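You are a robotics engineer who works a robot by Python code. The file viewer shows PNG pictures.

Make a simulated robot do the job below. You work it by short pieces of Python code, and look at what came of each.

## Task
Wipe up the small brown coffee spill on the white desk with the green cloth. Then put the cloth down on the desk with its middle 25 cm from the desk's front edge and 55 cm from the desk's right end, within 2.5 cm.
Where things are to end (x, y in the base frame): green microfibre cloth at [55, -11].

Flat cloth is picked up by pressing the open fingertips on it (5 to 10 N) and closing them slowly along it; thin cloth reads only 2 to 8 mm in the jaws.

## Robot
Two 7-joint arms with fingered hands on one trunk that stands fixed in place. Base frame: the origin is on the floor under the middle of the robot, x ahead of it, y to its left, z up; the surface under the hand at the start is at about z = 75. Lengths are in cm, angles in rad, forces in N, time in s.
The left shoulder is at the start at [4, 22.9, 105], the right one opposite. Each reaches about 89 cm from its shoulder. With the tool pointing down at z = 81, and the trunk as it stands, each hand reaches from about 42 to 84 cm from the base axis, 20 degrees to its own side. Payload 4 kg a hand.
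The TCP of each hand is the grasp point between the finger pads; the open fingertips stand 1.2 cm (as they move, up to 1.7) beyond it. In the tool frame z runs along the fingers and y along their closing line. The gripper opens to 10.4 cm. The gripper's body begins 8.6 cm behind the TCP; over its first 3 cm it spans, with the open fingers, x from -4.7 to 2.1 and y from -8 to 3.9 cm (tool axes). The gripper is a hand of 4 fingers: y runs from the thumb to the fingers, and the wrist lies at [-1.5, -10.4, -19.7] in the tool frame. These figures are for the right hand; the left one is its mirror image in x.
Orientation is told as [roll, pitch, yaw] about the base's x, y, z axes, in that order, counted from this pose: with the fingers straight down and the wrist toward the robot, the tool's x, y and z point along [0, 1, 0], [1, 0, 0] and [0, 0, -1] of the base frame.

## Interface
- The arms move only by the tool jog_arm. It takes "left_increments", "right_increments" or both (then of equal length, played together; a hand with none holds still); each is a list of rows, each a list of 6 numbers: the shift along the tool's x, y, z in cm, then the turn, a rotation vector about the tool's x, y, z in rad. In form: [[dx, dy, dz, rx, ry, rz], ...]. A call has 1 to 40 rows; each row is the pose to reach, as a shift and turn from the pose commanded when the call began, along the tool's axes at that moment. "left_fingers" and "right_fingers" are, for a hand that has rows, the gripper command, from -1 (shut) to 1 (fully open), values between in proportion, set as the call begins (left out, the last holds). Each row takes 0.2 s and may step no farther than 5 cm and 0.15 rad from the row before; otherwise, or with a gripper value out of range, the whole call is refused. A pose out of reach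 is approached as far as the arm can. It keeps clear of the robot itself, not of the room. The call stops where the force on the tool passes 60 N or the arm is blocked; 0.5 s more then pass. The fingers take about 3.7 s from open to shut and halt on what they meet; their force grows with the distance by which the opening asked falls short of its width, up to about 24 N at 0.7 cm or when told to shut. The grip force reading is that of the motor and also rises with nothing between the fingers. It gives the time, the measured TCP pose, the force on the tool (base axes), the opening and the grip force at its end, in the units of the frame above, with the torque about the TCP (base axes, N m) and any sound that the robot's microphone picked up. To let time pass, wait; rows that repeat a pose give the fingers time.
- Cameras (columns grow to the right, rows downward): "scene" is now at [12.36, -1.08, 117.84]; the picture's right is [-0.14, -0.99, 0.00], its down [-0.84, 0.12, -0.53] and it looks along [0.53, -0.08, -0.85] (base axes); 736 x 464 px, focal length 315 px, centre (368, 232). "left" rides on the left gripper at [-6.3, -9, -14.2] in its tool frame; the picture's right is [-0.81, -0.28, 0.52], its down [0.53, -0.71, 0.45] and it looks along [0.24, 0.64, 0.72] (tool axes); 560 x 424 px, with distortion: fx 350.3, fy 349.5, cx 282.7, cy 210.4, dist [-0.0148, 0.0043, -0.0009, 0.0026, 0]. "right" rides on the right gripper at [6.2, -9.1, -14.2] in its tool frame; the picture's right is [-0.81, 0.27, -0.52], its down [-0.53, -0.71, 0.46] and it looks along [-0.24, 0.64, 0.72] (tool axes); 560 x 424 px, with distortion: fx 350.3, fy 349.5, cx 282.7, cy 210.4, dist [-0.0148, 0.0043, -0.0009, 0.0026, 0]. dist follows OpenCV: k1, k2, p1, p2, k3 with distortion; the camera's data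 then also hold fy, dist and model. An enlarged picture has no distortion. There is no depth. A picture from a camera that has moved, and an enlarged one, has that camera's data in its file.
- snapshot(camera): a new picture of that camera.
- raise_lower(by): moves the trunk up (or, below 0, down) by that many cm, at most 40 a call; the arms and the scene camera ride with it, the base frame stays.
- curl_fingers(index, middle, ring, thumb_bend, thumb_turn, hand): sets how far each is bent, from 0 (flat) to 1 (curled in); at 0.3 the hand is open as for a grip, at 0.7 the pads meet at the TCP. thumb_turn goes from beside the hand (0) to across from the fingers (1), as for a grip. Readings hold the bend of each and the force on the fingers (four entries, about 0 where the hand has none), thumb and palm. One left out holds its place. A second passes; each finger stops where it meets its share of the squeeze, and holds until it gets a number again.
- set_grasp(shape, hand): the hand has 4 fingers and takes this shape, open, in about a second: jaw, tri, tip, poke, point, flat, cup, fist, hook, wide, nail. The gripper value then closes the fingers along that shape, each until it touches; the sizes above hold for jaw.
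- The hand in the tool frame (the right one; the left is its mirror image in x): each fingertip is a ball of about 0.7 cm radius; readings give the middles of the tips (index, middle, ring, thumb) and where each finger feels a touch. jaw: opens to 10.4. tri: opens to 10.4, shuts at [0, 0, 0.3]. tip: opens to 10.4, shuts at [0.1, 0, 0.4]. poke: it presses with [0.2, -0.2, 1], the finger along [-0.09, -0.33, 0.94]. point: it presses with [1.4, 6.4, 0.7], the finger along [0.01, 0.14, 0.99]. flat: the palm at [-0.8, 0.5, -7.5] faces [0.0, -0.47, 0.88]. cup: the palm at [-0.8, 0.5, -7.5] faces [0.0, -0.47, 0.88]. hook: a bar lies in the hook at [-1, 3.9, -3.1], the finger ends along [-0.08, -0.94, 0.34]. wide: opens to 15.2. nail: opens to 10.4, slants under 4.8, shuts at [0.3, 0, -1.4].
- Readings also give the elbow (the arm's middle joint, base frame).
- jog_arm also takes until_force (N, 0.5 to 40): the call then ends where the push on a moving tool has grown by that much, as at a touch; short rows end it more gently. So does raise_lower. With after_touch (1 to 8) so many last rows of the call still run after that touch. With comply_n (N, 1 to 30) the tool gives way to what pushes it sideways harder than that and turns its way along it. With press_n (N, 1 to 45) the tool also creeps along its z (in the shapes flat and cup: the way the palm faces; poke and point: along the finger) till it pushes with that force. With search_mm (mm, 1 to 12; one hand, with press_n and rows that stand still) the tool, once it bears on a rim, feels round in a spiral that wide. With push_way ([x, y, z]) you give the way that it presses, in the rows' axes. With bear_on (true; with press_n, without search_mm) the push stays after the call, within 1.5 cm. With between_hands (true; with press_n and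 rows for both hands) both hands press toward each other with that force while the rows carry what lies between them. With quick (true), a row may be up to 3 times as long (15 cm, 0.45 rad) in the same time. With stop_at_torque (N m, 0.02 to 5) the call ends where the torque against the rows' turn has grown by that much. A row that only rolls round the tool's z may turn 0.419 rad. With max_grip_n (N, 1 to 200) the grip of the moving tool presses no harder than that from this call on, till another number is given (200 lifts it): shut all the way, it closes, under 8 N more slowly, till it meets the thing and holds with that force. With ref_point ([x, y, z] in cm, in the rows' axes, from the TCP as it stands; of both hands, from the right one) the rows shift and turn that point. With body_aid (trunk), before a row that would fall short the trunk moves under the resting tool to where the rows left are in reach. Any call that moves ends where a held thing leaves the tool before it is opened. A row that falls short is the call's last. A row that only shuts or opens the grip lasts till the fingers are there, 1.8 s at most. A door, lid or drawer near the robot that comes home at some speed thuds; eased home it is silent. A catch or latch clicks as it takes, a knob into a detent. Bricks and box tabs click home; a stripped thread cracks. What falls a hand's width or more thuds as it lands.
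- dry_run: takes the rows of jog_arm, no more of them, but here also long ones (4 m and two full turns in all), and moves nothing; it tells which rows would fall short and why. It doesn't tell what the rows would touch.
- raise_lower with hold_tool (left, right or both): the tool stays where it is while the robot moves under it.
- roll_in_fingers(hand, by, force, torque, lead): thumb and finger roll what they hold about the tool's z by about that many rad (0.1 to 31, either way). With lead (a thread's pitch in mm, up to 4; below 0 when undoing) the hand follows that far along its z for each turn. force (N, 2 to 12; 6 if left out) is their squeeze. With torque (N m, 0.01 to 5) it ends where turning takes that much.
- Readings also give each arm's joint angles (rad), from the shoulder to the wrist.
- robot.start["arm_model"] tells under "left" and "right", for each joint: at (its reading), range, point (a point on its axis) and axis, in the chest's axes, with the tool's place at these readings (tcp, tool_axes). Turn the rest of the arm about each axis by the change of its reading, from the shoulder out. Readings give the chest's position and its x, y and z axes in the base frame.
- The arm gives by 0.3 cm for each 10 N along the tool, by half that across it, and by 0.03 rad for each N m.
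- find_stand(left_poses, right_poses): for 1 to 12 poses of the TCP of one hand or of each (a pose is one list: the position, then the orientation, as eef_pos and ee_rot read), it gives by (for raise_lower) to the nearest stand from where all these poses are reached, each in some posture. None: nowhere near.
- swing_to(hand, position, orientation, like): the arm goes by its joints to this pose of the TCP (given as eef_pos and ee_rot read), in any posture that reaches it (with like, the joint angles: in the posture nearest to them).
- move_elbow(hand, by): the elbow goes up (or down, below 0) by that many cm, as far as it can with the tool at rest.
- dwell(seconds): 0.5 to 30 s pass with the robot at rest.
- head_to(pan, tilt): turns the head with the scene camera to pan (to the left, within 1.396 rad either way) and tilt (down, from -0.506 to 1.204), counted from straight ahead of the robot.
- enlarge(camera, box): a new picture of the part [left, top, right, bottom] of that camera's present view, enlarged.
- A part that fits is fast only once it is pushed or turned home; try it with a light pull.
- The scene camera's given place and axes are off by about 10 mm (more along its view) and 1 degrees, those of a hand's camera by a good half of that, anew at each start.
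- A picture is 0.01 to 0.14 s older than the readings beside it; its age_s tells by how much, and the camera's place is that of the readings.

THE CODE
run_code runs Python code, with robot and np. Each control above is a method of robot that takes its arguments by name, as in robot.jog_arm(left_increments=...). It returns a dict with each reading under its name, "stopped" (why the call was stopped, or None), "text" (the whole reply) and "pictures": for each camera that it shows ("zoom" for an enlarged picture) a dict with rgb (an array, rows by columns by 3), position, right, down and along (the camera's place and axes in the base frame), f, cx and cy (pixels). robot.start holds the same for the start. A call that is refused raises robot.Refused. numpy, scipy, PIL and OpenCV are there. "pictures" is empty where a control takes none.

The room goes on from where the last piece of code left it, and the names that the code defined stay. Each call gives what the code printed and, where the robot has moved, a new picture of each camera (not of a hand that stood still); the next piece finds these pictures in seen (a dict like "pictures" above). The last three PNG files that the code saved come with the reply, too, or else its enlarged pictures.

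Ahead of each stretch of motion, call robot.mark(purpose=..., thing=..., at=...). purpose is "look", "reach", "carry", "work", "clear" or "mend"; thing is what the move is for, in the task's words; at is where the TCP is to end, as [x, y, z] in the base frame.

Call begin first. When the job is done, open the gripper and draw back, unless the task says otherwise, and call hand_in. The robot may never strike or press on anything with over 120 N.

Request:
begin()

```text
The code runs in /workdir/runs/start0.
time_s: 0.0
left_eef_pos: [51.43, 32.94, 99.31]
left_ee_rot: [0.003, -0.001, -0.001]
left_force: [-0.5, 0.5, -0.2]
left_wrist_torque: [-0.01, 0.01, 0.04]
left_grip_width: 10.36
left_gripper_force: 0.0
left_shape: jaw
left_bend: [0.3, 0.3, 0.3, 0.3, 0.97]
left_finger forces: [0.1, 0.0, 0.1, 0.0, 0.0, 0.0]
left_fingertips: [[-0.56, 5.8, 0.3], [1.14, 5.85, 0.42], [2.79, 6.0, -0.05], [-0.02, -5.92, 0.19]]
left_joint angles: [1.005, 0.862, -0.288, 2.039, 1.009, -1.967, 0.581]
left_elbow: [24.88, 48.69, 95.56]
right_eef_pos: [62.27, -5.14, 101.92]
right_ee_rot: [-0.001, -0.001, 0.0]
right_force: [-0.3, 0.4, -0.3]
right_wrist_torque: [-0.01, 0.0, 0.01]
right_grip_width: 10.37
right_gripper_force: 0.1
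right_shape: jaw
right_bend: [0.3, 0.3, 0.3, 0.3, 0.97]
right_finger forces: [0.1, 0.0, 0.1, 0.0, 0.0, 0.1]
right_fingertips: [[0.54, 5.8, 0.24], [-1.09, 5.96, 0.43], [-2.76, 5.93, 0.01], [-0.01, -5.89, 0.24]]
right_joint angles: [1.473, 0.246, -0.885, 1.52, 0.775, -1.873, 0.881]
right_elbow: [38.21, -28.88, 103.58]
trunk travel left (down, up): [-25.5, 25.2]
chest position: [1.45, -0.09, 104.95]
chest axes: [[0.9999, -0.0002, -0.0137], [0.0002, 1.0, 0.0], [0.0137, 0.0, 0.9999]]
head pan, tilt: [-0.14, 0.995]
at 0 s; pictures: scene, right, left
```

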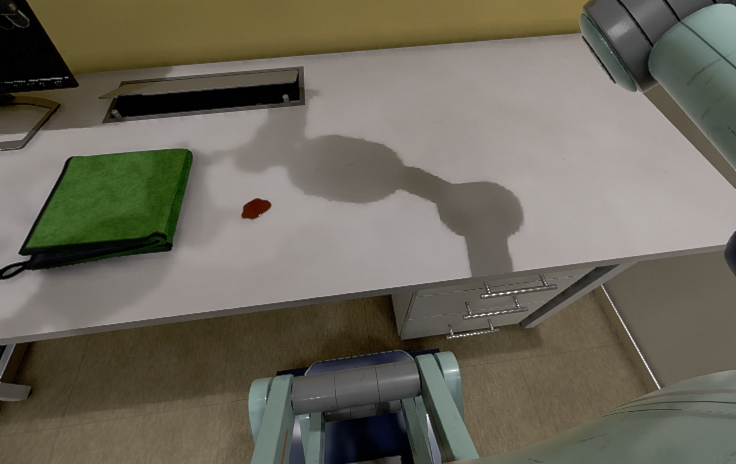

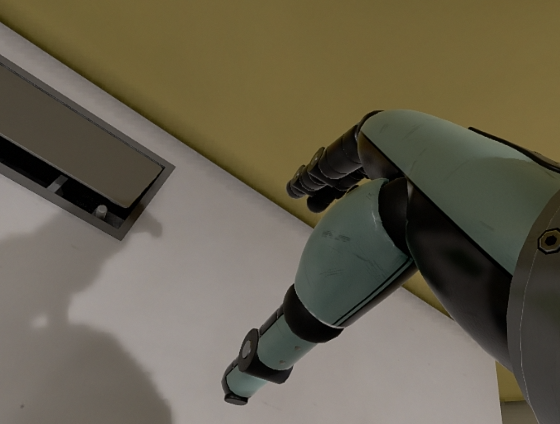

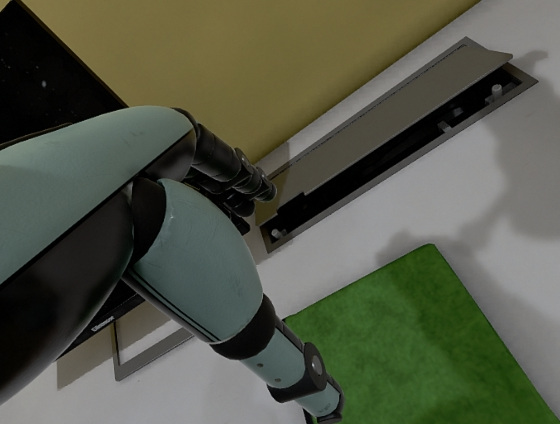

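```python
import numpy as np, cv2
from PIL import Image
S=robot.start
print(S.keys())
P=S['pictures']
for k,v in P.items(): print(k,{a:b for a,b in v.items() if a!='rgb'})
def ray(p,u,v):
    f=p['f']; fy=p.get('fy',f)
    x=(u-p['cx'])/f; y=(v-p['cy'])/fy
    if p.get('dist') is not None:
        K=np.array([[f,0,p['cx']],[0,fy,p['cy']],[0,0,1]])
        x,y=cv2.undistortPoints(np.array([[[u,v]]],float),K,np.array(p['dist'],float))[0,0]
    return np.array(p['along'])+x*np.array(p['right'])+y*np.array(p['down'])
def hit(p,u,v,z=75):
    r=ray(p,u,v); o=np.array(p['position']); return o+r*(z-o[2])/r[2]
sc=P['scene']
for n,(u,v) in dict(c1=(68,157),c2=(191,149),c3=(171,249),c4=(20,256),spill=(256,208),e1=(0,339),e2=(400,288),e3=(725,245),r1=(645,95),r2=(735,185),b=(578,35)).items(): print(n,hit(sc,u,v).round(1))
z1=robot.enlarge(camera='scene',box=[0,120,300,310])
z2=robot.enlarge(camera='scene',box=[210,175,310,240])
```

```text
dict_keys(['stopped', 'text', 'time_s', 'left_eef_pos', 'left_ee_rot', 'left_force', 'left_wrist_torque', 'left_grip_width', 'left_gripper_force', 'left_shape', 'left_bend', 'left_finger forces', 'left_fingertips', 'left_joint angles', 'left_elbow', 'right_eef_pos', 'right_ee_rot', 'right_force', 'right_wrist_torque', 'right_grip_width', 'right_gripper_force', 'right_shape', 'right_bend', 'right_finger forces', 'right_fingertips', 'right_joint angles', 'right_elbow', 'trunk travel left (down, up)', 'chest position', 'chest axes', 'head pan, tilt', 'pictures', 'arm_model'])
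scene {'position': array([ 12.36,  -1.08, 117.84]), 'right': array([-0.1393, -0.9903,  0.0019]), 'down': array([-0.8376,  0.1168, -0.5337]), 'along': array([ 0.5282, -0.0759, -0.8457]), 'f': 315.2, 'cx': 368.0, 'cy': 232.0, 'age_s': 0.114}
right {'position': array([ 53.41,   1.2 , 116.03]), 'right': array([ 0.2743, -0.8099,  0.5186]), 'down': array([-0.7134, -0.5329, -0.4551]), 'along': array([ 0.6449, -0.2452, -0.7239]), 'f': 350.3, 'cx': 282.7, 'cy': 210.4, 'fy': 349.5, 'dist': array([-0.0148,  0.0043, -0.0009,  0.0026,  0.    ]), 'model': 'radial', 'age_s': 0.113}
left {'position': array([ 42.32,  26.55, 113.65]), 'right': array([-0.2746, -0.8092, -0.5194]), 'down': array([-0.7132,  0.5337, -0.4543]), 'along': array([ 0.6448,  0.2457, -0.7238]), 'f': 350.3, 'cx': 282.7, 'cy': 210.4, 'fy': 349.5, 'dist': array([-0.0148,  0.0043, -0.0009,  0.0026,  0.    ]), 'model': 'radial', 'age_s': 0.101}
c1 [63.5 48.8 75. ]
c2 [62.5 26.2 75. ]
c3 [40.3 25.8 75. ]
c4 [42.2 48.4 75. ]
spill [46.5 13.1 75. ]
e1 [29.3 45.5 75. ]
e2 [29.  -8.2 75. ]
e3 [ 29.  -60.1  75. ]
r1 [ 66.2 -70.9  75. ]
r2 [ 39.9 -71.   75. ]
b [ 92.8 -68.9  75. ]
at 0 s; pictures: 002_zoom.png, 003_zoom.png
```

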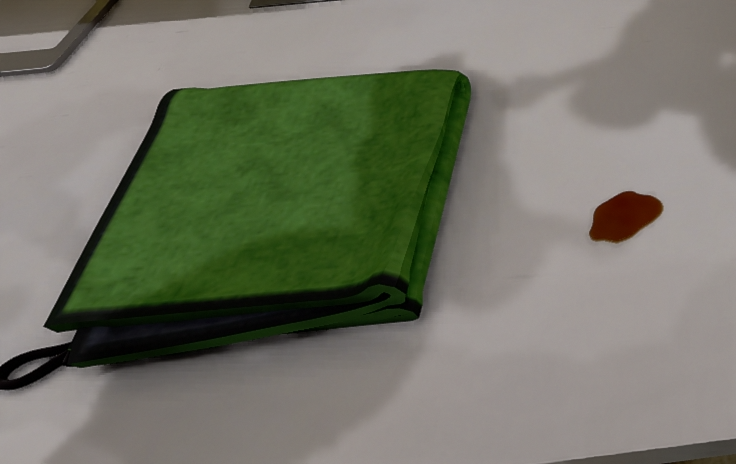

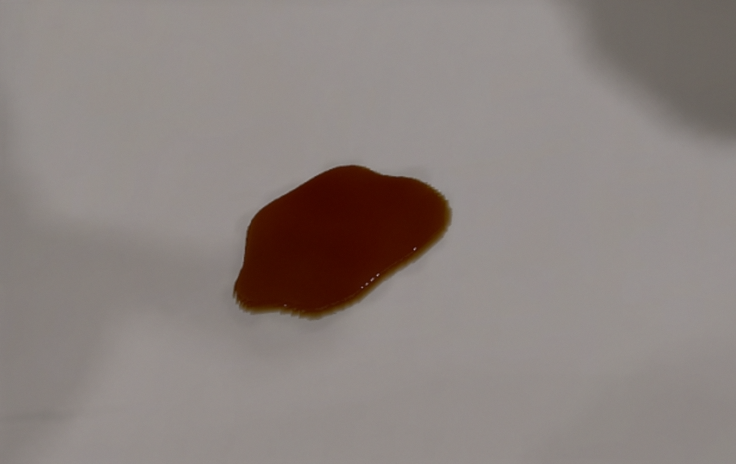

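```python
z1=robot.enlarge(camera='scene',box=[0,200,200,300])
z2=robot.enlarge(camera='left',box=[260,200,560,424])
z3=robot.enlarge(camera='scene',box=[80,40,330,170])
```

```text
at 0 s; pictures: 004_zoom.png, 005_zoom.png, 006_zoom.png
```

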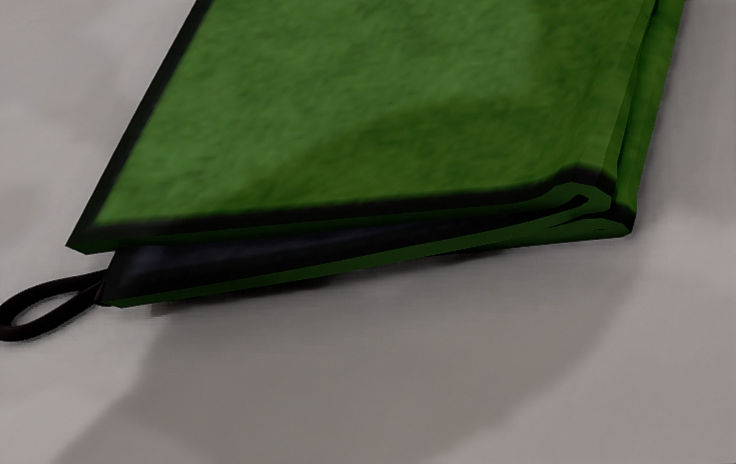

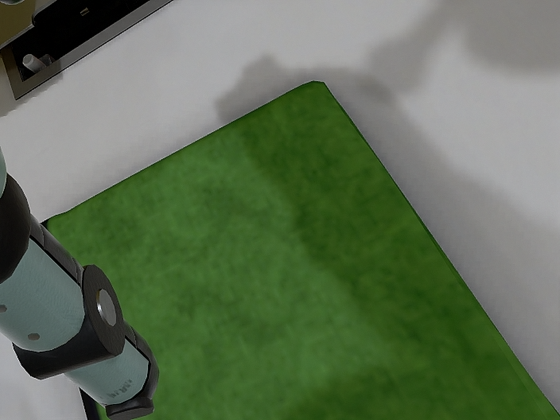

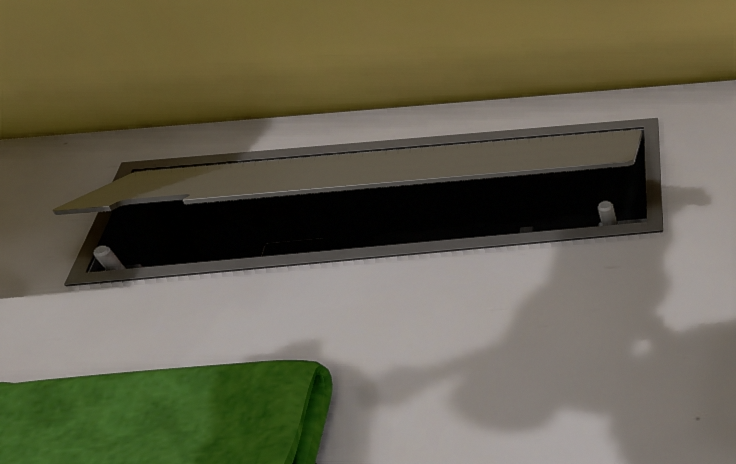

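```python
def tri(obs):
    A=np.zeros((3,3));b=np.zeros(3)
    for p,u,v in obs:
        r=ray(p,u,v); r/=np.linalg.norm(r); M=np.eye(3)-np.outer(r,r); A+=M; b+=M@np.array(p['position'])
    X=np.linalg.solve(A,b)
    res=[]
    for p,u,v in obs:
        r=ray(p,u,v); r/=np.linalg.norm(r); d=X-p['position']; res.append(np.linalg.norm(d-r*(d@r)))
    return X.round(2),np.round(res,2)
Z1=z1['pictures']['zoom'];Z2=z2['pictures']['zoom'];Z3=z3['pictures']['zoom']
L=P['left'];R=P['right']
F={'nl':[(Z3,65,285),(L,268,254)],'nr':[(Z3,663,232),(L,538,81),(R,121,241)],'fr':[(Z3,657,118),(L,467,37),(R,176,166)],
 'cfr':[(Z3,320,362),(Z2,318,82)],'cfl':[(sc,70,157),(Z2,47,220)]}
for k,o in F.items():
    print(k,tri(o),[hit(*a).round(1) for a in o])
print(tri(F['nr'][1:]),tri(F['fr'][1:]))
for z in (75,76,77,78,79):
    print(z,[hit(Z1,*a,z).round(1) for a in [(66,245),(103,303),(632,233),(612,208),(580,168),(152,315)]])
print(S['arm_model']['left'])
```

```text
nl (array([69.72, 43.15, 77.13]), array([0.11, 0.11])) [array([72.8, 45.4, 75. ]), array([71.2, 44.2, 75. ])]
nr (array([71.52,  4.27, 75.74]), array([0.49, 0.37, 0.32])) [array([73.,  4., 75.]), array([71.7,  4.1, 75. ]), array([72. ,  4.6, 75. ])]
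fr (array([84.89,  4.31, 76.08]), array([0.77, 0.68, 0.31])) [array([87.9,  4. , 75. ]), array([85.2,  4.2, 75. ]), array([85.8,  4.7, 75. ])]
cfr (array([59.09, 24.83, 77.84]), array([0.12, 0.12])) [array([62.5, 26.6, 75. ]), array([60.3, 24.8, 75. ])]
cfl (array([58.65, 43.  , 79.35]), array([0.56, 0.56])) [array([63.4, 48.4, 75. ]), array([61.2, 44.6, 75. ])]
(array([71.45,  4.49, 75.62]), array([0.23, 0.23])) (array([85.04,  4.52, 75.51]), array([0.33, 0.33]))
75 [array([42.7, 48.9, 75. ]), array([39.6, 46.2, 75. ]), array([40. , 25.6, 75. ]), array([41.4, 26.7, 75. ]), array([43.7, 28.5, 75. ]), array([38.8, 44.1, 75. ])]
76 [array([42. , 47.7, 76. ]), array([39. , 45.1, 76. ]), array([39.4, 25. , 76. ]), array([40.7, 26.1, 76. ]), array([42.9, 27.8, 76. ]), array([38.2, 43. , 76. ])]
77 [array([41.3, 46.6, 77. ]), array([38.3, 44. , 77. ]), array([38.7, 24.4, 77. ]), array([40. , 25.4, 77. ]), array([42.2, 27.1, 77. ]), array([37.5, 41.9, 77. ])]
78 [array([40.6, 45.4, 78. ]), array([37.7, 42.9, 78. ]), array([38.1, 23.8, 78. ]), array([39.3, 24.8, 78. ]), array([41.5, 26.4, 78. ]), array([36.9, 40.9, 78. ])]
79 [array([39.8, 44.2, 79. ]), array([37.1, 41.8, 79. ]), array([37.4, 23.1, 79. ]), array([38.7, 24.1, 79. ]), array([40.7, 25.7, 79. ]), array([36.3, 39.8, 79. ])]
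{'at': [1.00566, 0.86307, -0.28868, 2.03924, 1.00845, -1.96751, 0.58119], 'range': [[-1.15192, 2.96706], [-0.40143, 2.56563], [-2.56563, 2.56563], [0.03491, 2.51327], [-2.86234, 2.86234], [-2.00713, 2.00713], [-3.00197, 3.00197]], 'point': [[2.56, 15.79, 0.07], [2.56, 22.89, 0.07], [8.29, 30.74, -3.45], [23.73, 48.5, -9.53], [29.83, 45.18, -1.6], [37.61, 34.28, 15.16], [41.04, 34.29, 10.86]], 'axis': [[0.0, -1.0, 0.0], [0.524, 0.0, 0.8517], [-0.5537, -0.7598, 0.3406], [0.4713, -0.6232, -0.6241], [-0.3626, 0.5082, -0.7812], [-0.429, -0.8352, -0.3442], [-0.623, -0.0024, 0.7822]], 'slides': [False, False, False, False, False, False, False], 'tcp': [48.58, 32.83, -4.28], 'tool_axes': [[-0.0006, 1.0, 0.0025], [0.9996, 0.0006, 0.0268], [0.0268, 0.0025, -0.9996]]}
at 0 s; pictures: none, as the robot has not moved
```

```python
z1=robot.enlarge(camera='scene',box=[0,220,110,290])
z2=robot.enlarge(camera='scene',box=[90,205,200,275])
z3=robot.enlarge(camera='scene',box=[110,135,220,205])
```

```text
at 0 s; pictures: 007_zoom.png, 008_zoom.png, 009_zoom.png
```

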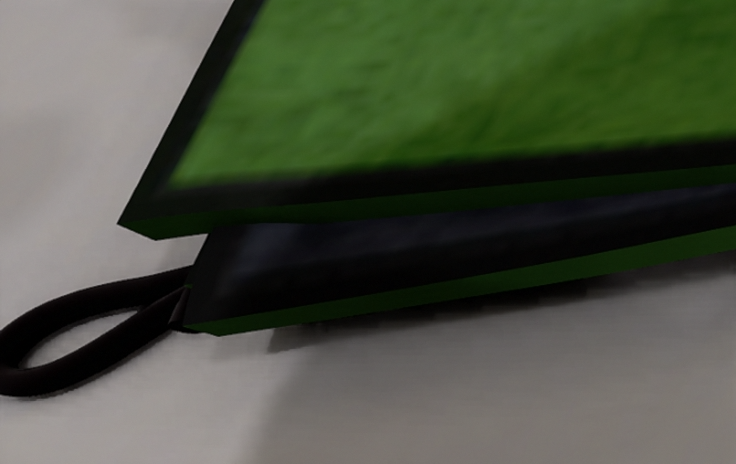

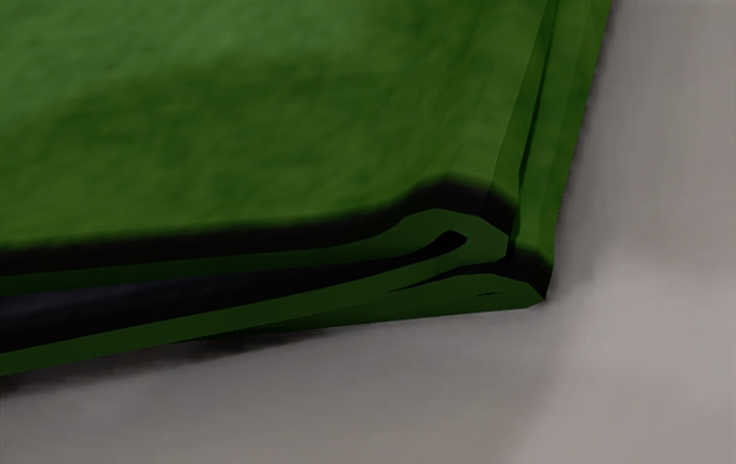

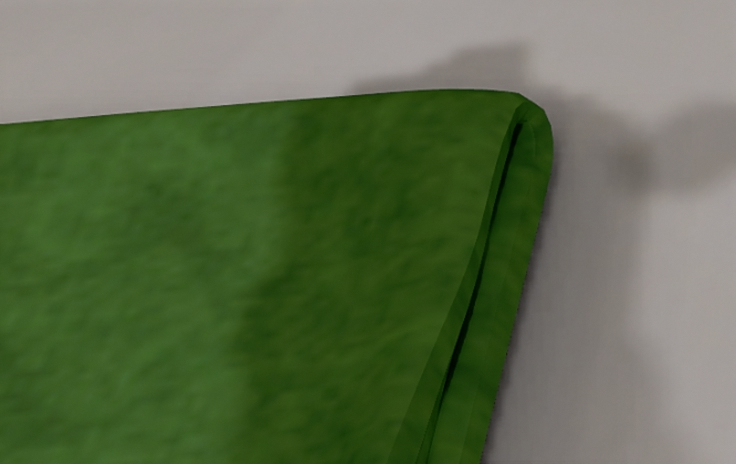

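```python
from scipy.spatial.transform import Rotation as Rot
R0=np.array([[0,1,0],[1,0,0],[0,0,-1]],float).T
def Rm(rpy): return Rot.from_euler('xyz',rpy).as_matrix()@R0
cur={'left':(np.array(S['left_eef_pos']),np.zeros(3)),'right':(np.array(S['right_eef_pos']),np.zeros(3))}
def rows(hand,poses):
    p0,o0=cur[hand]; A=Rm(o0); out=[]
    for p,o in poses:
        out.append(list(A.T@(np.array(p,float)-p0))+list(Rot.from_matrix(A.T@Rm(o)).as_rotvec()))
    return [[float(x) for x in r] for r in out]
O=[0,0,0]
d=robot.dry_run(left_increments=rows('left',[([49.5,34,84],O),([49.5,34,77],O),([49.5,34,88],O),([46,13,88],O),([46,13,77],O),([41,8,77],O),([46,13,88],O),([55,-11,88],O),([55,-11,77],O)]))
print(d['text'])
d=robot.dry_run(right_increments=rows('right',[([58,-22,102],O),([54,-38,101],O)]))
print(d['text'])
```

```text
left hand would fall short: row 8 (row 8: the arm would meet the other arm; short by 0.7 cm and 0.0 rad; another posture of the arm reaches the last pose; with body_aid the robot looks for a place from which the rows are in reach)
left fingertips at the last pose, as now bent (base frame): [[60.6, -11.6, 76.6], [60.7, -9.9, 76.5], [60.8, -8.2, 76.9], [48.9, -11.0, 76.7]]
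every row is in reach
right fingertips at the last pose, as now bent (base frame): [[59.8, -37.4, 100.8], [59.9, -39.1, 100.7], [59.9, -40.8, 101.1], [48.1, -38.0, 100.9]]
at 0 s; pictures: scene
```

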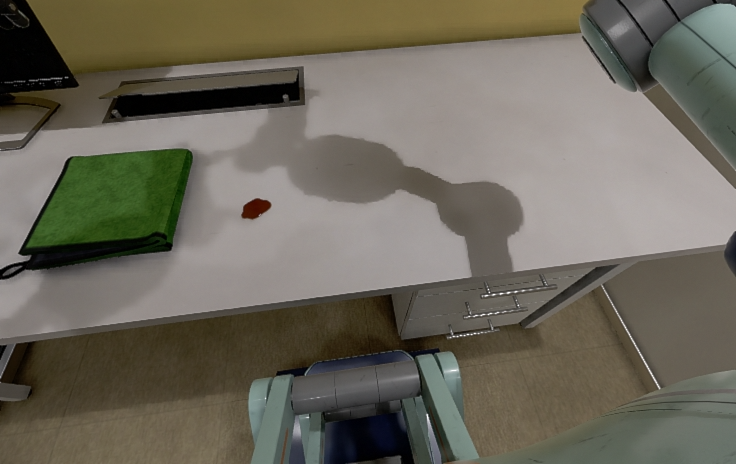

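```python
def ease(n): 
    t=np.arange(1,n+1)/n; return (1-np.cos(np.pi*t))/2
def line(hand,p,o=None,n=8):
    p0,o0=cur[hand]; o=o0 if o is None else np.array(o,float); p=np.array(p,float)
    return [(p0+(p-p0)*s,o0+(o-o0)*s) for s in ease(n)]
def show(r,h='left'):
    print('stopped',r['stopped'],'t',r['time_s'])
    for k in ('eef_pos','ee_rot','force','wrist_torque','grip_width','gripper_force','finger forces','fingertips','joint angles'): print(' ',k,r.get(h+'_'+k))
robot.mark(purpose='reach',thing='green cloth',at=[49.5,34.2,77])
pl=line('left',[49.5,34.2,84],n=11); pr=line('right',[56,-35,102],n=11)
r=robot.jog_arm(left_increments=rows('left',pl),right_increments=rows('right',pr))
cur['left']=pl[-1];cur['right']=pr[-1]
print(r['text'])
```

```text
time_s: 3.5
left_eef_pos: [49.22, 34.26, 83.85]
left_ee_rot: [0.004, 0.0, -0.001]
left_force: [0.4, 0.3, 0.8]
left_wrist_torque: [0.0, 0.05, -0.01]
left_grip_width: 10.36
left_gripper_force: 0.1
left_shape: jaw
left_bend: [0.3, 0.3, 0.3, 0.3, 0.97]
left_finger forces: [0.0, 0.0, 0.0, 0.0, 0.0, 0.0]
left_fingertips: [[-0.56, 5.8, 0.3], [1.14, 5.85, 0.42], [2.79, 6.0, -0.05], [-0.02, -5.92, 0.19]]
left_joint angles: [0.506, 1.138, -0.332, 2.189, 0.934, -1.457, 0.695]
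left_elbow: [13.77, 53.94, 93.09]
right_eef_pos: [55.88, -35.07, 102.25]
right_ee_rot: [-0.001, 0.001, 0.0]
right_force: [0.5, 0.2, -0.1]
right_wrist_torque: [0.01, -0.04, 0.02]
right_grip_width: 10.37
right_gripper_force: 0.0
right_shape: jaw
right_bend: [0.3, 0.3, 0.3, 0.3, 0.97]
right_finger forces: [0.0, 0.0, 0.0, 0.0, 0.0, 0.0]
right_fingertips: [[0.54, 5.8, 0.24], [-1.09, 5.96, 0.43], [-2.76, 5.93, 0.01], [-0.01, -5.89, 0.24]]
right_joint angles: [1.332, 1.011, -0.696, 1.812, 1.162, -1.723, 0.567]
right_elbow: [23.91, -50.97, 102.82]
left joints allow a turn about the tool's z of: [3.665, -2.094]
right joints allow a turn about the tool's z of: [2.269, -1.92]
trunk travel left (down, up): [-25.5, 25.2]
chest position: [1.4, -0.09, 105.0]
chest axes: [[0.9999, -0.0001, -0.0132], [0.0001, 1.0, 0.0], [0.0132, 0.0, 0.9999]]
head pan, tilt: [-0.14, 0.995]
at 3 s; pictures: scene, right, left
```

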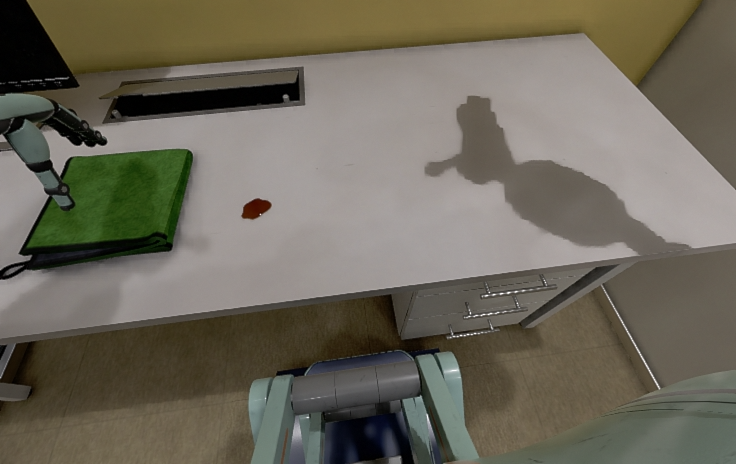

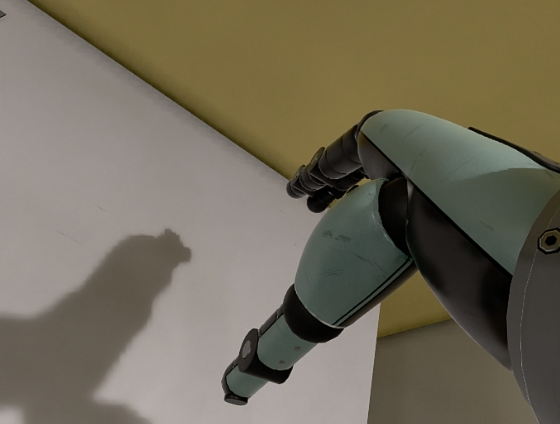

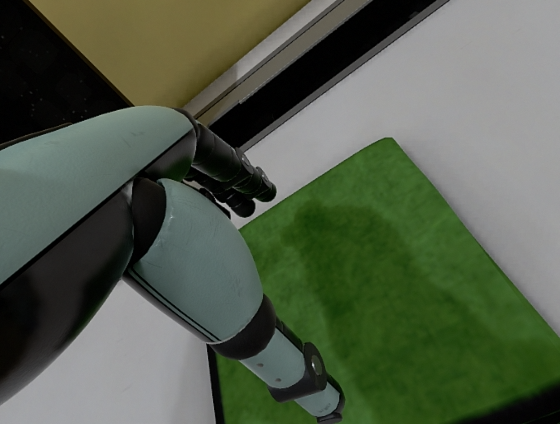

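```python
P1=dict(seen); L1=P1['left'];R1=P1['right'];sc1=P1['scene']
def proj(p,X):
    d=np.array(X,float)-p['position']; z=d@p['along']
    return np.array([p['cx']+p['f']*(d@p['right'])/z,p['cy']+p.get('fy',p['f'])*(d@p['down'])/z])
print(tri([(L,431,244),(L1,389,138)]))
for z in (78,79): print([hit(L1,*a,z).round(1) for a in [(389,138),(240,228),(208,345),(216,422),(558,340),(558,392),(500,415)]])
print('right end',[hit(R1,*a).round(1) for a in [(380,305),(368,422)]],[hit(R,*a).round(1) for a in [(496,365),(501,422)]])
def tips(r,h='left'):
    A=Rm(r[h+'_ee_rot']); return np.array([np.array(r[h+'_eef_pos'])+A@np.array(t) for t in r[h+'_fingertips']])
z1=robot.enlarge(camera='scene',box=[0,100,200,226]); Z=z1['pictures']['zoom']
im=Z['rgb'].copy()
for t in tips(r):
    u=proj(Z,t); print(t.round(2),u.round(1)); cv2.circle(im,tuple(int(x) for x in u),3,(255,0,0),-1)
Image.fromarray(im).save('a.png')
r_hover=r; Zh=Z
```

```text
(array([59.8 , 24.86, 76.13]), array([0.03, 0.03]))
[array([58.1, 25.1, 78. ]), array([58.9, 38.9, 78. ]), array([50.9, 44. , 78. ]), array([45.9, 44.3, 78. ]), array([42.5, 25. , 78. ]), array([40.8, 26.3, 78. ]), array([40.8, 28.9, 78. ])]
[array([57.2, 25.3, 79. ]), array([58. , 38.4, 79. ]), array([50.4, 43.2, 79. ]), array([45.6, 43.5, 79. ]), array([42.3, 25.1, 79. ]), array([40.7, 26.4, 79. ]), array([40.7, 28.8, 79. ])]
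right end [array([ 77.9, -64.9,  75. ]), array([ 59.9, -65. ,  75. ])] [array([ 86.7, -64.5,  75. ]), array([ 76.5, -64. ,  75. ])]
[55.02 33.7  83.55] [396.3 169.6]
[55.07 35.4  83.43] [356.1 174.7]
[55.22 37.04 83.91] [307.4 167.3]
[43.3  34.25 83.66] [283.6 389.7]
at 3 s; pictures: a.png
```

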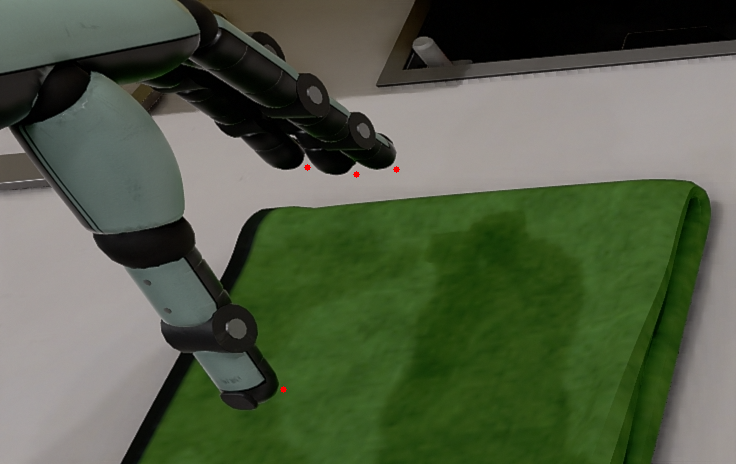

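```python
p0=cur['left'][0]
pl=[(np.array([49.5+0.3*min(1,(i+1)/3),34.2,z]),np.zeros(3)) for i,z in enumerate(np.arange(83.5,75.4,-0.5))]
r=robot.jog_arm(left_increments=rows('left',pl),until_force=5)
print(r['text'])
```

```text
time_s: 7.2
left_eef_pos: [49.58, 34.18, 77.25]
left_ee_rot: [0.004, -0.008, -0.002]
left_force: [0.2, 0.6, 2.5]
left_wrist_torque: [-0.02, -0.04, 0.06]
left_grip_width: 10.36
left_gripper_force: 0.1
left_shape: jaw
left_bend: [0.3, 0.3, 0.3, 0.3, 0.97]
left_finger forces: [0.0, 0.0, 0.0, 0.1, 0.1, 0.1]
left_fingertips: [[-0.56, 5.8, 0.3], [1.14, 5.85, 0.42], [2.74, 5.98, 0.0], [0.1, -6.02, 0.21]]
left_joint angles: [0.356, 1.117, -0.374, 2.152, 0.789, -1.3, 0.705]
left_elbow: [12.09, 53.57, 90.81]
right_eef_pos: [55.86, -35.1, 102.24]
right_ee_rot: [-0.001, 0.001, 0.0]
right_force: [1.0, 0.1, -0.2]
right_wrist_torque: [-0.01, -0.01, 0.03]
right_grip_width: 10.37
right_gripper_force: 0.0
right_shape: jaw
right_bend: [0.3, 0.3, 0.3, 0.3, 0.97]
right_finger forces: [0.1, 0.1, 0.0, 0.0, 0.0, 0.0]
right_fingertips: [[0.54, 5.8, 0.24], [-1.09, 5.96, 0.43], [-2.76, 5.93, 0.01], [-0.01, -5.89, 0.24]]
right_joint angles: [1.332, 1.011, -0.696, 1.81, 1.162, -1.723, 0.567]
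right_elbow: [23.91, -50.97, 102.82]
left joints allow a turn about the tool's z of: [3.665, -2.094]
trunk travel left (down, up): [-25.6, 25.1]
chest position: [1.45, -0.08, 105.08]
chest axes: [[0.9999, 0.0, -0.0129], [0.0, 1.0, 0.0003], [0.0129, -0.0003, 0.9999]]
head pan, tilt: [-0.14, 0.995]
stopped in row 16 (left hand): the force on the tool changed by as much as was asked; the commanded pose now lies on the row's line, as far along as the tool got
at 7 s; pictures: scene, left
```

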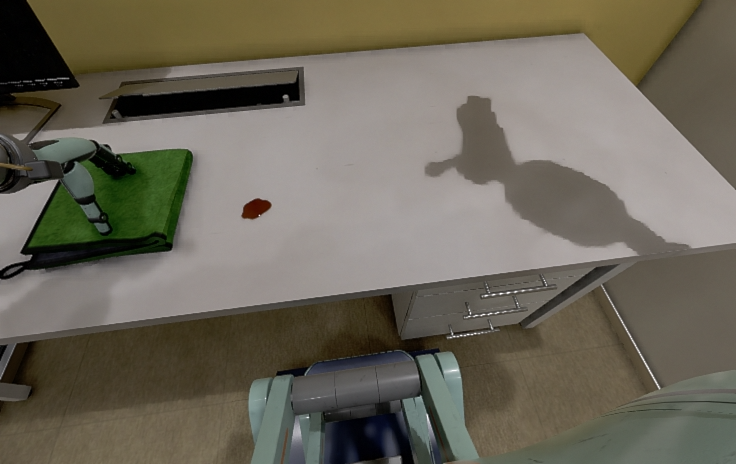

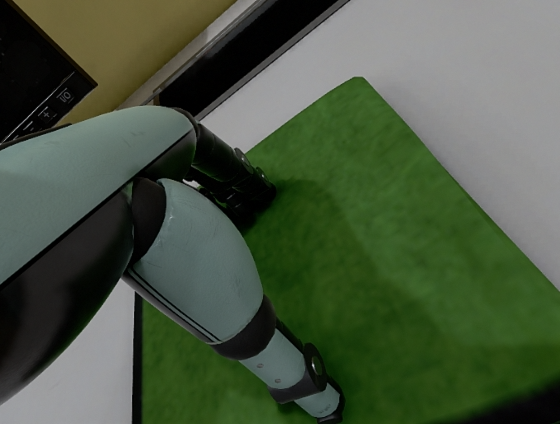

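```python
r=robot.jog_arm(left_increments=[[0,0,0,0,0,0]]*19,left_fingers=-1,press_n=7)
print(r['text'])
z1=robot.enlarge(camera='scene',box=[0,120,260,284])
```

```text
time_s: 16.7
left_eef_pos: [49.61, 34.18, 77.58]
left_ee_rot: [0.006, -0.012, -0.005]
left_force: [1.7, -0.2, 6.6]
left_mean force: [1.51, -0.22, 7.59]
left_wrist_torque: [0.02, -0.13, -0.1]
left_grip_width: 1.75
left_gripper_force: 24.2
left_shape: jaw
left_bend: [0.56, 0.59, 0.62, 0.65, 1.0]
left_finger forces: [0.0, 0.1, 0.0, 0.0, 0.0, 0.0]
left_fingertips: [[-0.6, 2.58, 0.29], [1.15, 1.79, 0.67], [2.67, 1.93, -0.13], [-0.06, -0.89, 0.22]]
left_joint angles: [0.356, 1.121, -0.37, 2.152, 0.794, -1.295, 0.7]
left_elbow: [12.41, 53.68, 91.22]
right_eef_pos: [55.87, -35.11, 102.24]
right_ee_rot: [-0.001, 0.001, 0.0]
right_force: [-0.5, 0.2, 0.1]
right_mean force: [0.03, 0.08, 0.07]
right_wrist_torque: [0.0, 0.0, -0.03]
right_grip_width: 10.37
right_gripper_force: 0.1
right_shape: jaw
right_bend: [0.3, 0.3, 0.3, 0.3, 0.97]
right_finger forces: [0.0, 0.0, 0.1, 0.0, 0.0, 0.1]
right_fingertips: [[0.54, 5.8, 0.24], [-1.09, 5.96, 0.43], [-2.76, 5.93, 0.01], [-0.01, -5.89, 0.24]]
right_joint angles: [1.332, 1.011, -0.696, 1.81, 1.162, -1.723, 0.567]
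right_elbow: [23.91, -50.97, 102.82]
left joints allow a turn about the tool's z of: [3.665, -2.094]
trunk travel left (down, up): [-25.6, 25.1]
chest position: [1.46, -0.09, 105.08]
chest axes: [[0.9999, 0.0, -0.013], [0.0, 1.0, 0.0004], [0.013, -0.0004, 0.9999]]
head pan, tilt: [-0.14, 0.995]
at 17 s; pictures: scene, left, 019_zoom.png
```

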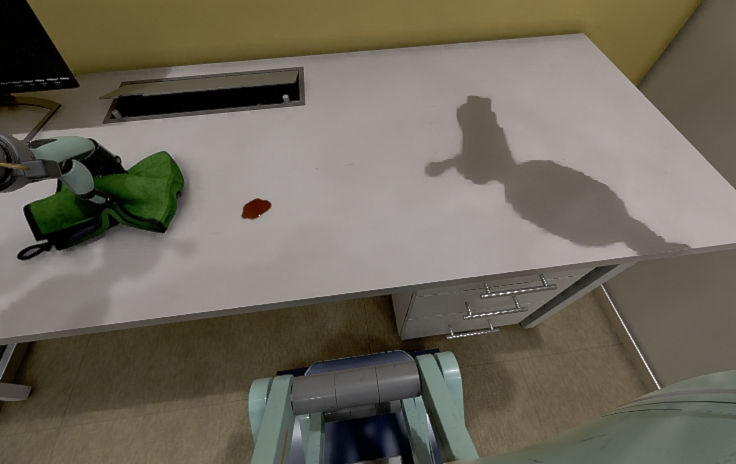

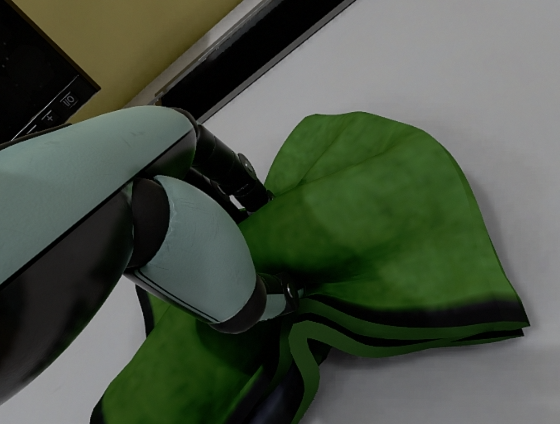

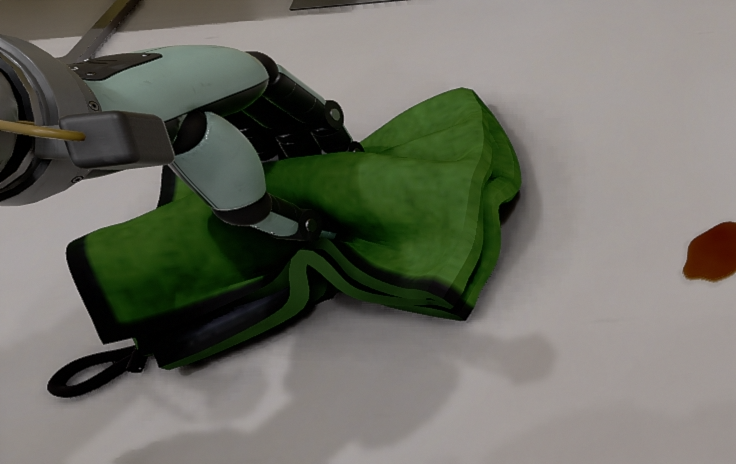

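```python
from scipy.optimize import least_squares
r_grip=r
g=cv2.cvtColor(sc1['rgb'],cv2.COLOR_RGB2GRAY).astype(float)
za=robot.enlarge(camera='scene',box=[560,10,736,270])['pictures']['zoom']
zb=robot.enlarge(camera='scene',box=[0,260,400,360])['pictures']['zoom']
print({k:v for k,v in za.items() if k!='rgb'})
```

```text
{'position': array([ 12.29,  -1.13, 117.9 ]), 'right': array([-0.139 , -0.9903,  0.0014]), 'down': array([-0.8372,  0.1168, -0.5342]), 'along': array([ 0.5289, -0.0754, -0.8454]), 'f': 562.5, 'cx': 79.3, 'cy': 396.2, 'age_s': 0.088}
at 18 s; pictures: 021_zoom.png, 022_zoom.png
```

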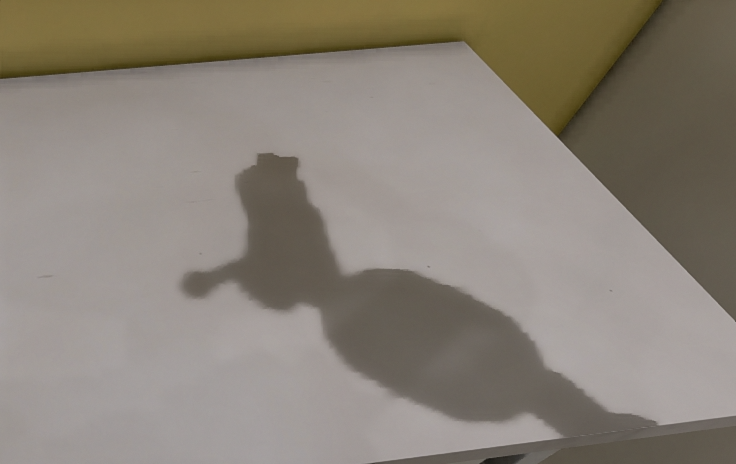

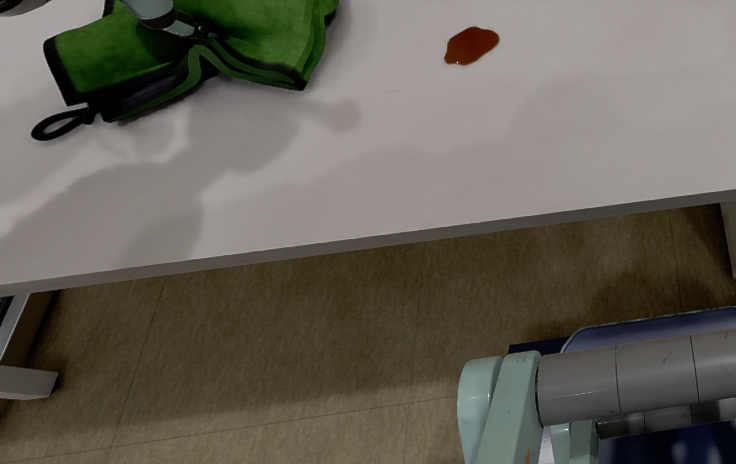

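```python
def corr(p,x):
    q=dict(p); A=np.array([p['right'],p['down'],p['along']]).T
    B=A@Rot.from_rotvec(x[3:6]).as_matrix()
    q['position']=np.array(p['position'])+A@x[:3]; q['right'],q['down'],q['along']=B.T; return q
T=tips(r_hover); tp=[(378,153),(335,156),(286,151),(255,383)]
def res(x):
    c=lambda p:corr(p,x[:6]); cl=lambda p:corr(p,x[6:12]); cr=lambda p:corr(p,x[12:18])
    xf,yr,xb,zd=x[18:22]; e=[]
    e+=list(x[:3]/np.array([.8,.8,1.2]))+list(x[3:6]/.015)
    for k in (6,12): e+=list(x[k:k+3]/.5)+list(x[k+3:k+6]/.008)
    e.append((zd-75)/.4)
    for t,u in zip(T,tp): e+=list((proj(c(Zh),t)-u)/4)
    for p,u,v in [(zb,0,285),(zb,400,232),(zb,735,189),(za,372,463),(za,735,416)]: e.append((hit(c(p),u,v,zd)[0]-xf)/.15)
    for p,u,v in [(za,465,42),(za,558,137),(za,735,320)]: e.append((hit(c(p),u,v,zd)[1]-yr)/.25)
    for p,u,v in [(za,465,42),(za,0,79),(Z3,0,139),(Z3,735,80)]: e.append((hit(c(p),u,v,zd)[0]-xb)/.4)
    for p,u,v in [(R1,380,305),(R1,368,422),(R,496,365),(R,501,422)]: e.append((hit(cr(p),u,v,zd)[1]-yr)/.4)
    for p,u,v in [(R1,28,0),(R1,285,178),(R,0,22),(R,310,228)]: e.append((hit(cr(p),u,v,zd)[0]-xb)/.5)
    for k in ('nl','nr','fr'):
        H=[hit(f(a[0]),a[1],a[2],zd+.2) for f,a in zip((c,cl,cr),F[k])]
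        for h in H[1:]: e+=list((h-H[0])[:2]/.3)
    return np.array(e)
x0=np.zeros(22); x0[18:]=[30,-66,90,75]
sol=least_squares(res,x0); X=sol.x; print(X.round(3)); print(res(X).round(1))
cs=lambda p:corr(p,X[:6]); cl=lambda p:corr(p,X[6:12]); cr=lambda p:corr(p,X[12:18]); zd=X[21]
im=sc1['rgb'].astype(int); m=(im[...,0]>im[...,1]*1.8)&(im[...,0]>45); m[:180]=0;m[240:]=0;m[:,:220]=0;m[:,300:]=0
vv,uu=np.nonzero(m); sp=np.array([hit(cs(sc1),u,v,zd) for u,v in zip(uu,vv)]); print(sp.mean(0),sp.min(0),sp.max(0))
print([hit(cs(sc),*a).round(1) for a in [(68,157,77.5),(190,150,77),(171,249,75.3),(20,254,78)]])
```

```text
[-2.5200e-01 -1.4300e-01  2.2520e+00 -6.0000e-03 -1.1000e-02 -0.0000e+00
 -8.7000e-02  1.6700e-01  6.7000e-02  1.0000e-03 -2.0000e-03  2.0000e-03
 -1.0000e-03  2.0500e-01 -6.2600e-01 -4.0000e-03  2.0000e-03 -4.0000e-03
  2.9683e+01 -6.5766e+01  8.9963e+01  7.4854e+01]
[-0.3 -0.2  1.9 -0.4 -0.7 -0.  -0.2  0.3  0.1  0.1 -0.3  0.3 -0.   0.4
 -1.3 -0.5  0.3 -0.5 -0.4 -0.2  0.   0.2  0.6 -0.2 -0.1  0.1 -0.3 -0.3
  0.3  0.   0.  -0.   0.2 -0.4 -0.2 -0.1  0.2  0.3  0.2  0.4 -0.1 -0.4
  0.7 -0.1  0.2 -0.4 -0.4 -0.3  0.2  1.1 -0.3  0.8 -0.3 -0.8 -0.1  0.4
 -0.3]
[46.21112579 13.36613439 74.85409607] [44.30020984 11.02228734 74.85409607] [48.08621737 15.28299329 74.85409607]
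[array([59.5, 44.8, 77.5]), array([58.9, 24.6, 77. ]), array([39.9, 25.2, 75.3]), array([40.2, 43.9, 78. ])]
at 18 s; pictures: none, as the robot has not moved
```

```python
cur['left']=(np.array([49.75,34.2,77.45]),np.zeros(3))
def bez(pts,n):
    pts=[np.array(p,float) for p in pts]; out=[]
    for s in ease(n):
        q=pts
        while len(q)>1: q=[a+(b-a)*s for a,b in zip(q[:-1],q[1:])]
        out.append((q[0],np.zeros(3)))
    return out
robot.mark(purpose='carry',thing='green cloth',at=[46,14,77.5])
pl=bez([cur['left'][0],[49.75,34.2,89],[46,17,89],[46,14,85]],12)
r=robot.jog_arm(left_increments=rows('left',pl)); cur['left']=pl[-1]
show(r)
z1=robot.enlarge(camera='scene',box=[100,110,380,286])
```

```text
stopped None t 20.9
  eef_pos [45.88, 13.89, 84.66]
  ee_rot [0.006, 0.003, 0.005]
  force [0.2, -0.6, -1.0]
  wrist_torque [0.05, -0.03, 0.0]
  grip_width 0.91
  gripper_force 24.3
  finger forces [0.0, 0.1, 0.0, 0.0, 0.0, 0.1]
  fingertips [[-0.57, 2.32, 0.25], [0.43, 1.46, 0.84], [2.73, 1.37, -0.05], [-0.73, -1.03, 0.33]]
  joint angles [1.012, 0.719, -0.962, 2.358, 0.726, -1.866, 1.223]
at 21 s; pictures: scene, left, 024_zoom.png
```

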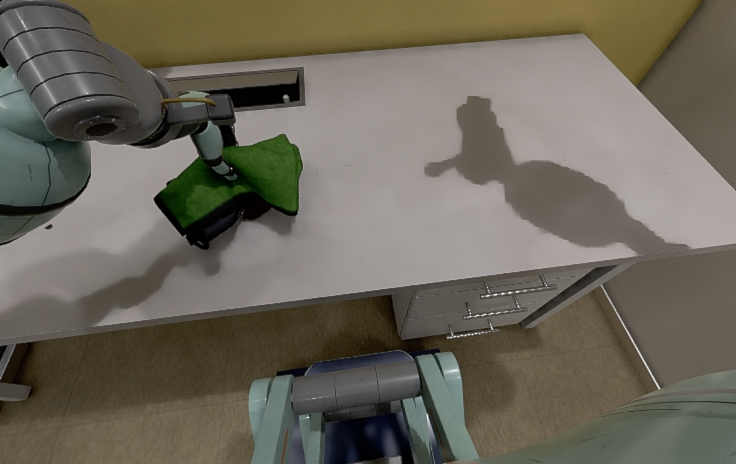

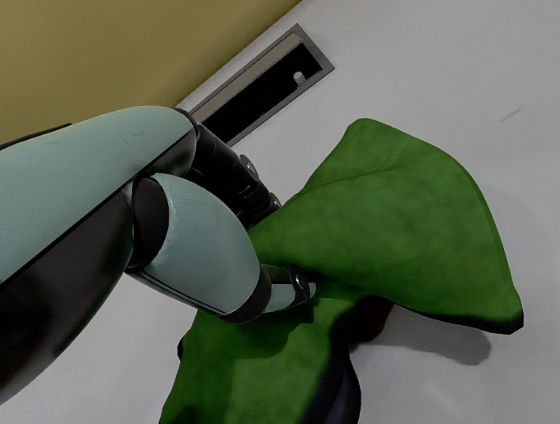

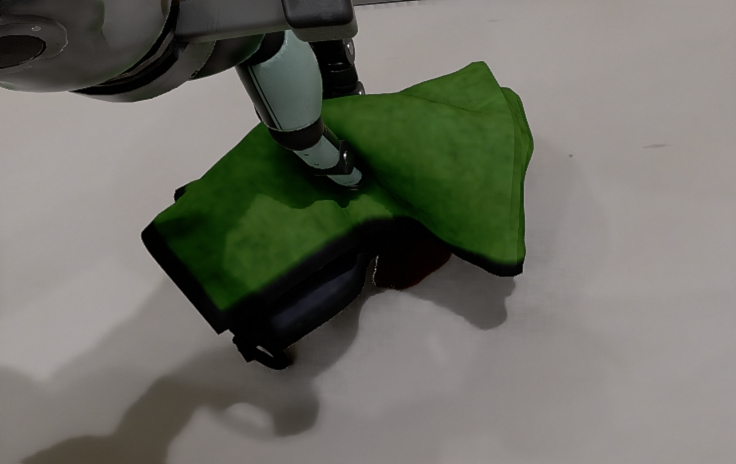

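```python
robot.mark(purpose='work',thing='coffee spill',at=[46,13.4,77])
pl=[(np.array([46,14-0.6*min(1,(i+1)/6),z]),np.zeros(3)) for i,z in enumerate(np.arange(84.5,75.4,-0.5))]
r=robot.jog_arm(left_increments=rows('left',pl),until_force=5)
show(r)
z1=robot.enlarge(camera='scene',box=[100,110,380,286])
```

```text
stopped stopped in row 15 (left hand): the force on the tool changed by as much as was asked; the commanded pose now lies on the row's line, as far along as the tool got t 24.8
  eef_pos [45.69, 13.49, 78.46]
  ee_rot [0.005, 0.0, 0.005]
  force [0.9, 0.4, 2.9]
  wrist_torque [0.0, -0.04, -0.02]
  grip_width 0.91
  gripper_force 23.6
  finger forces [0.1, 0.1, 0.0, 0.1, 0.1, 0.0]
  fingertips [[-0.57, 2.32, 0.25], [0.43, 1.46, 0.84], [2.78, 1.2, -0.05], [-0.73, -1.03, 0.33]]
  joint angles [0.883, 0.737, -1.047, 2.334, 0.553, -1.745, 1.227]
at 25 s; pictures: scene, left, 027_zoom.png
```

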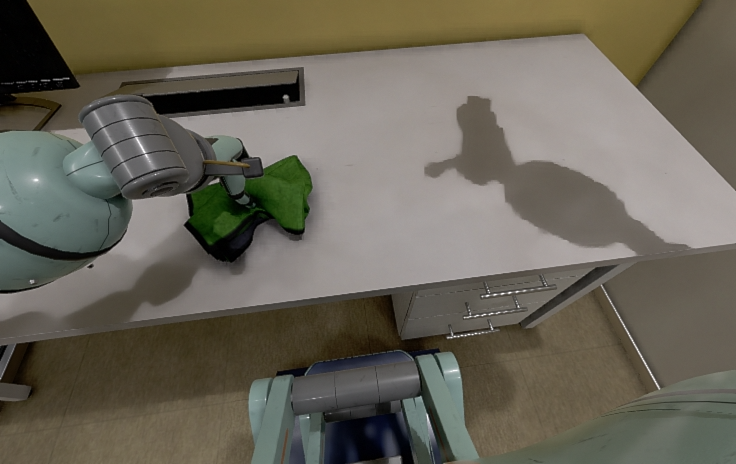

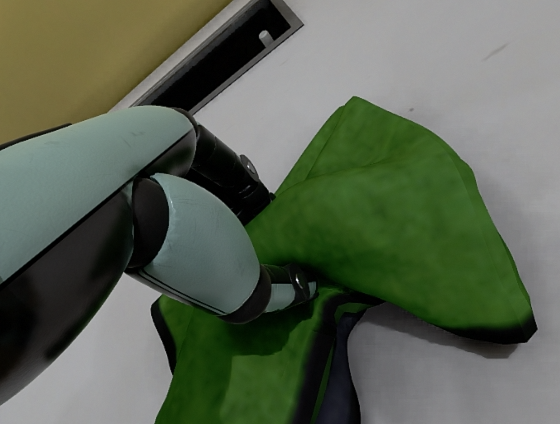

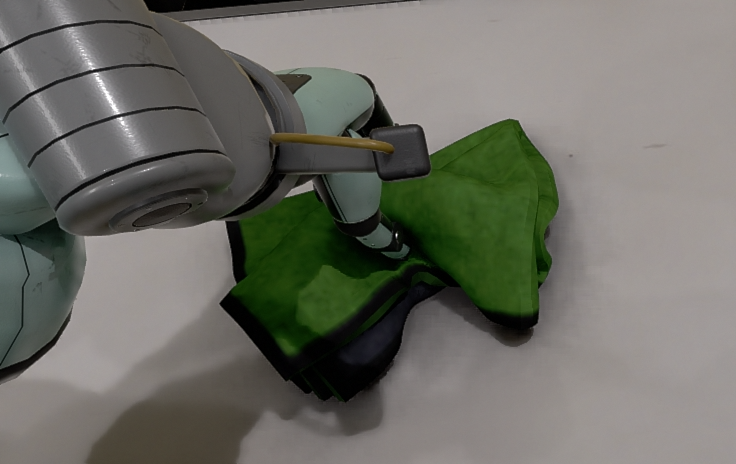

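```python
cur['left']=(np.array([46,13.4,78.5]),np.zeros(3))
n=40; pl=[]
for i in range(1,n+1):
    t=i/n; a=np.sin(np.pi/2*min(1,t/0.2))*np.sin(np.pi/2*min(1,(1-t)/0.25)); th=2*np.pi*3*t
    pl.append((np.array([46+4.3*a*np.cos(th),13.4+3.0*a*np.sin(th),78.5]),np.zeros(3)))
rw=rows('left',pl)
d=robot.dry_run(left_increments=rw); print(d['text'])
if 'every row is in reach' in d['text']:
    r=robot.jog_arm(left_increments=rw,press_n=7)
    print(r['text'])
    z1=robot.enlarge(camera='scene',box=[100,110,380,286])
```

```text
every row is in reach
left fingertips at the last pose, as now bent (base frame): [[48.1, 12.8, 78.0], [47.3, 13.9, 77.4], [47.1, 16.1, 78.4], [44.8, 12.7, 78.0]]
time_s: 37.6
left_eef_pos: [45.8, 13.41, 77.86]
left_ee_rot: [0.001, -0.006, 0.003]
left_force: [1.7, -1.3, 5.4]
left_wrist_torque: [-0.02, -0.09, -0.03]
left_grip_width: 0.93
left_gripper_force: 23.5
left_shape: jaw
left_bend: [0.59, 0.59, 0.66, 0.69, 0.99]
left_finger forces: [0.1, 0.0, 0.1, 0.1, 0.1, 0.1]
left_fingertips: [[-0.69, 2.28, 0.28], [0.55, 1.56, 0.89], [2.78, 1.2, -0.05], [-0.73, -1.03, 0.33]]
left_joint angles: [0.799, 0.703, -0.972, 2.327, 0.499, -1.763, 1.166]
left_elbow: [25.14, 43.41, 87.3]
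right_eef_pos: [55.94, -35.02, 102.2]
right_ee_rot: [-0.001, 0.001, 0.0]
right_force: [0.4, 0.9, 0.7]
right_wrist_torque: [-0.01, 0.0, 0.01]
right_grip_width: 10.37
right_gripper_force: 0.1
right_shape: jaw
right_bend: [0.3, 0.3, 0.3, 0.3, 0.97]
right_finger forces: [0.0, 0.1, 0.1, 0.0, 0.0, 0.1]
right_fingertips: [[0.54, 5.8, 0.24], [-1.09, 5.96, 0.43], [-2.76, 5.93, 0.01], [-0.01, -5.89, 0.24]]
right_joint angles: [1.328, 1.012, -0.696, 1.813, 1.162, -1.721, 0.569]
right_elbow: [23.95, -50.91, 102.46]
left joints allow a turn about the tool's z of: [4.189, -0.349]
trunk travel left (down, up): [-25.6, 25.0]
chest position: [1.35, 0.01, 105.19]
chest axes: [[0.9999, 0.0, -0.0132], [0.0, 1.0, 0.0002], [0.0132, -0.0002, 0.9999]]
head pan, tilt: [-0.14, 0.995]
at 38 s; pictures: scene, left, 031_zoom.png
```

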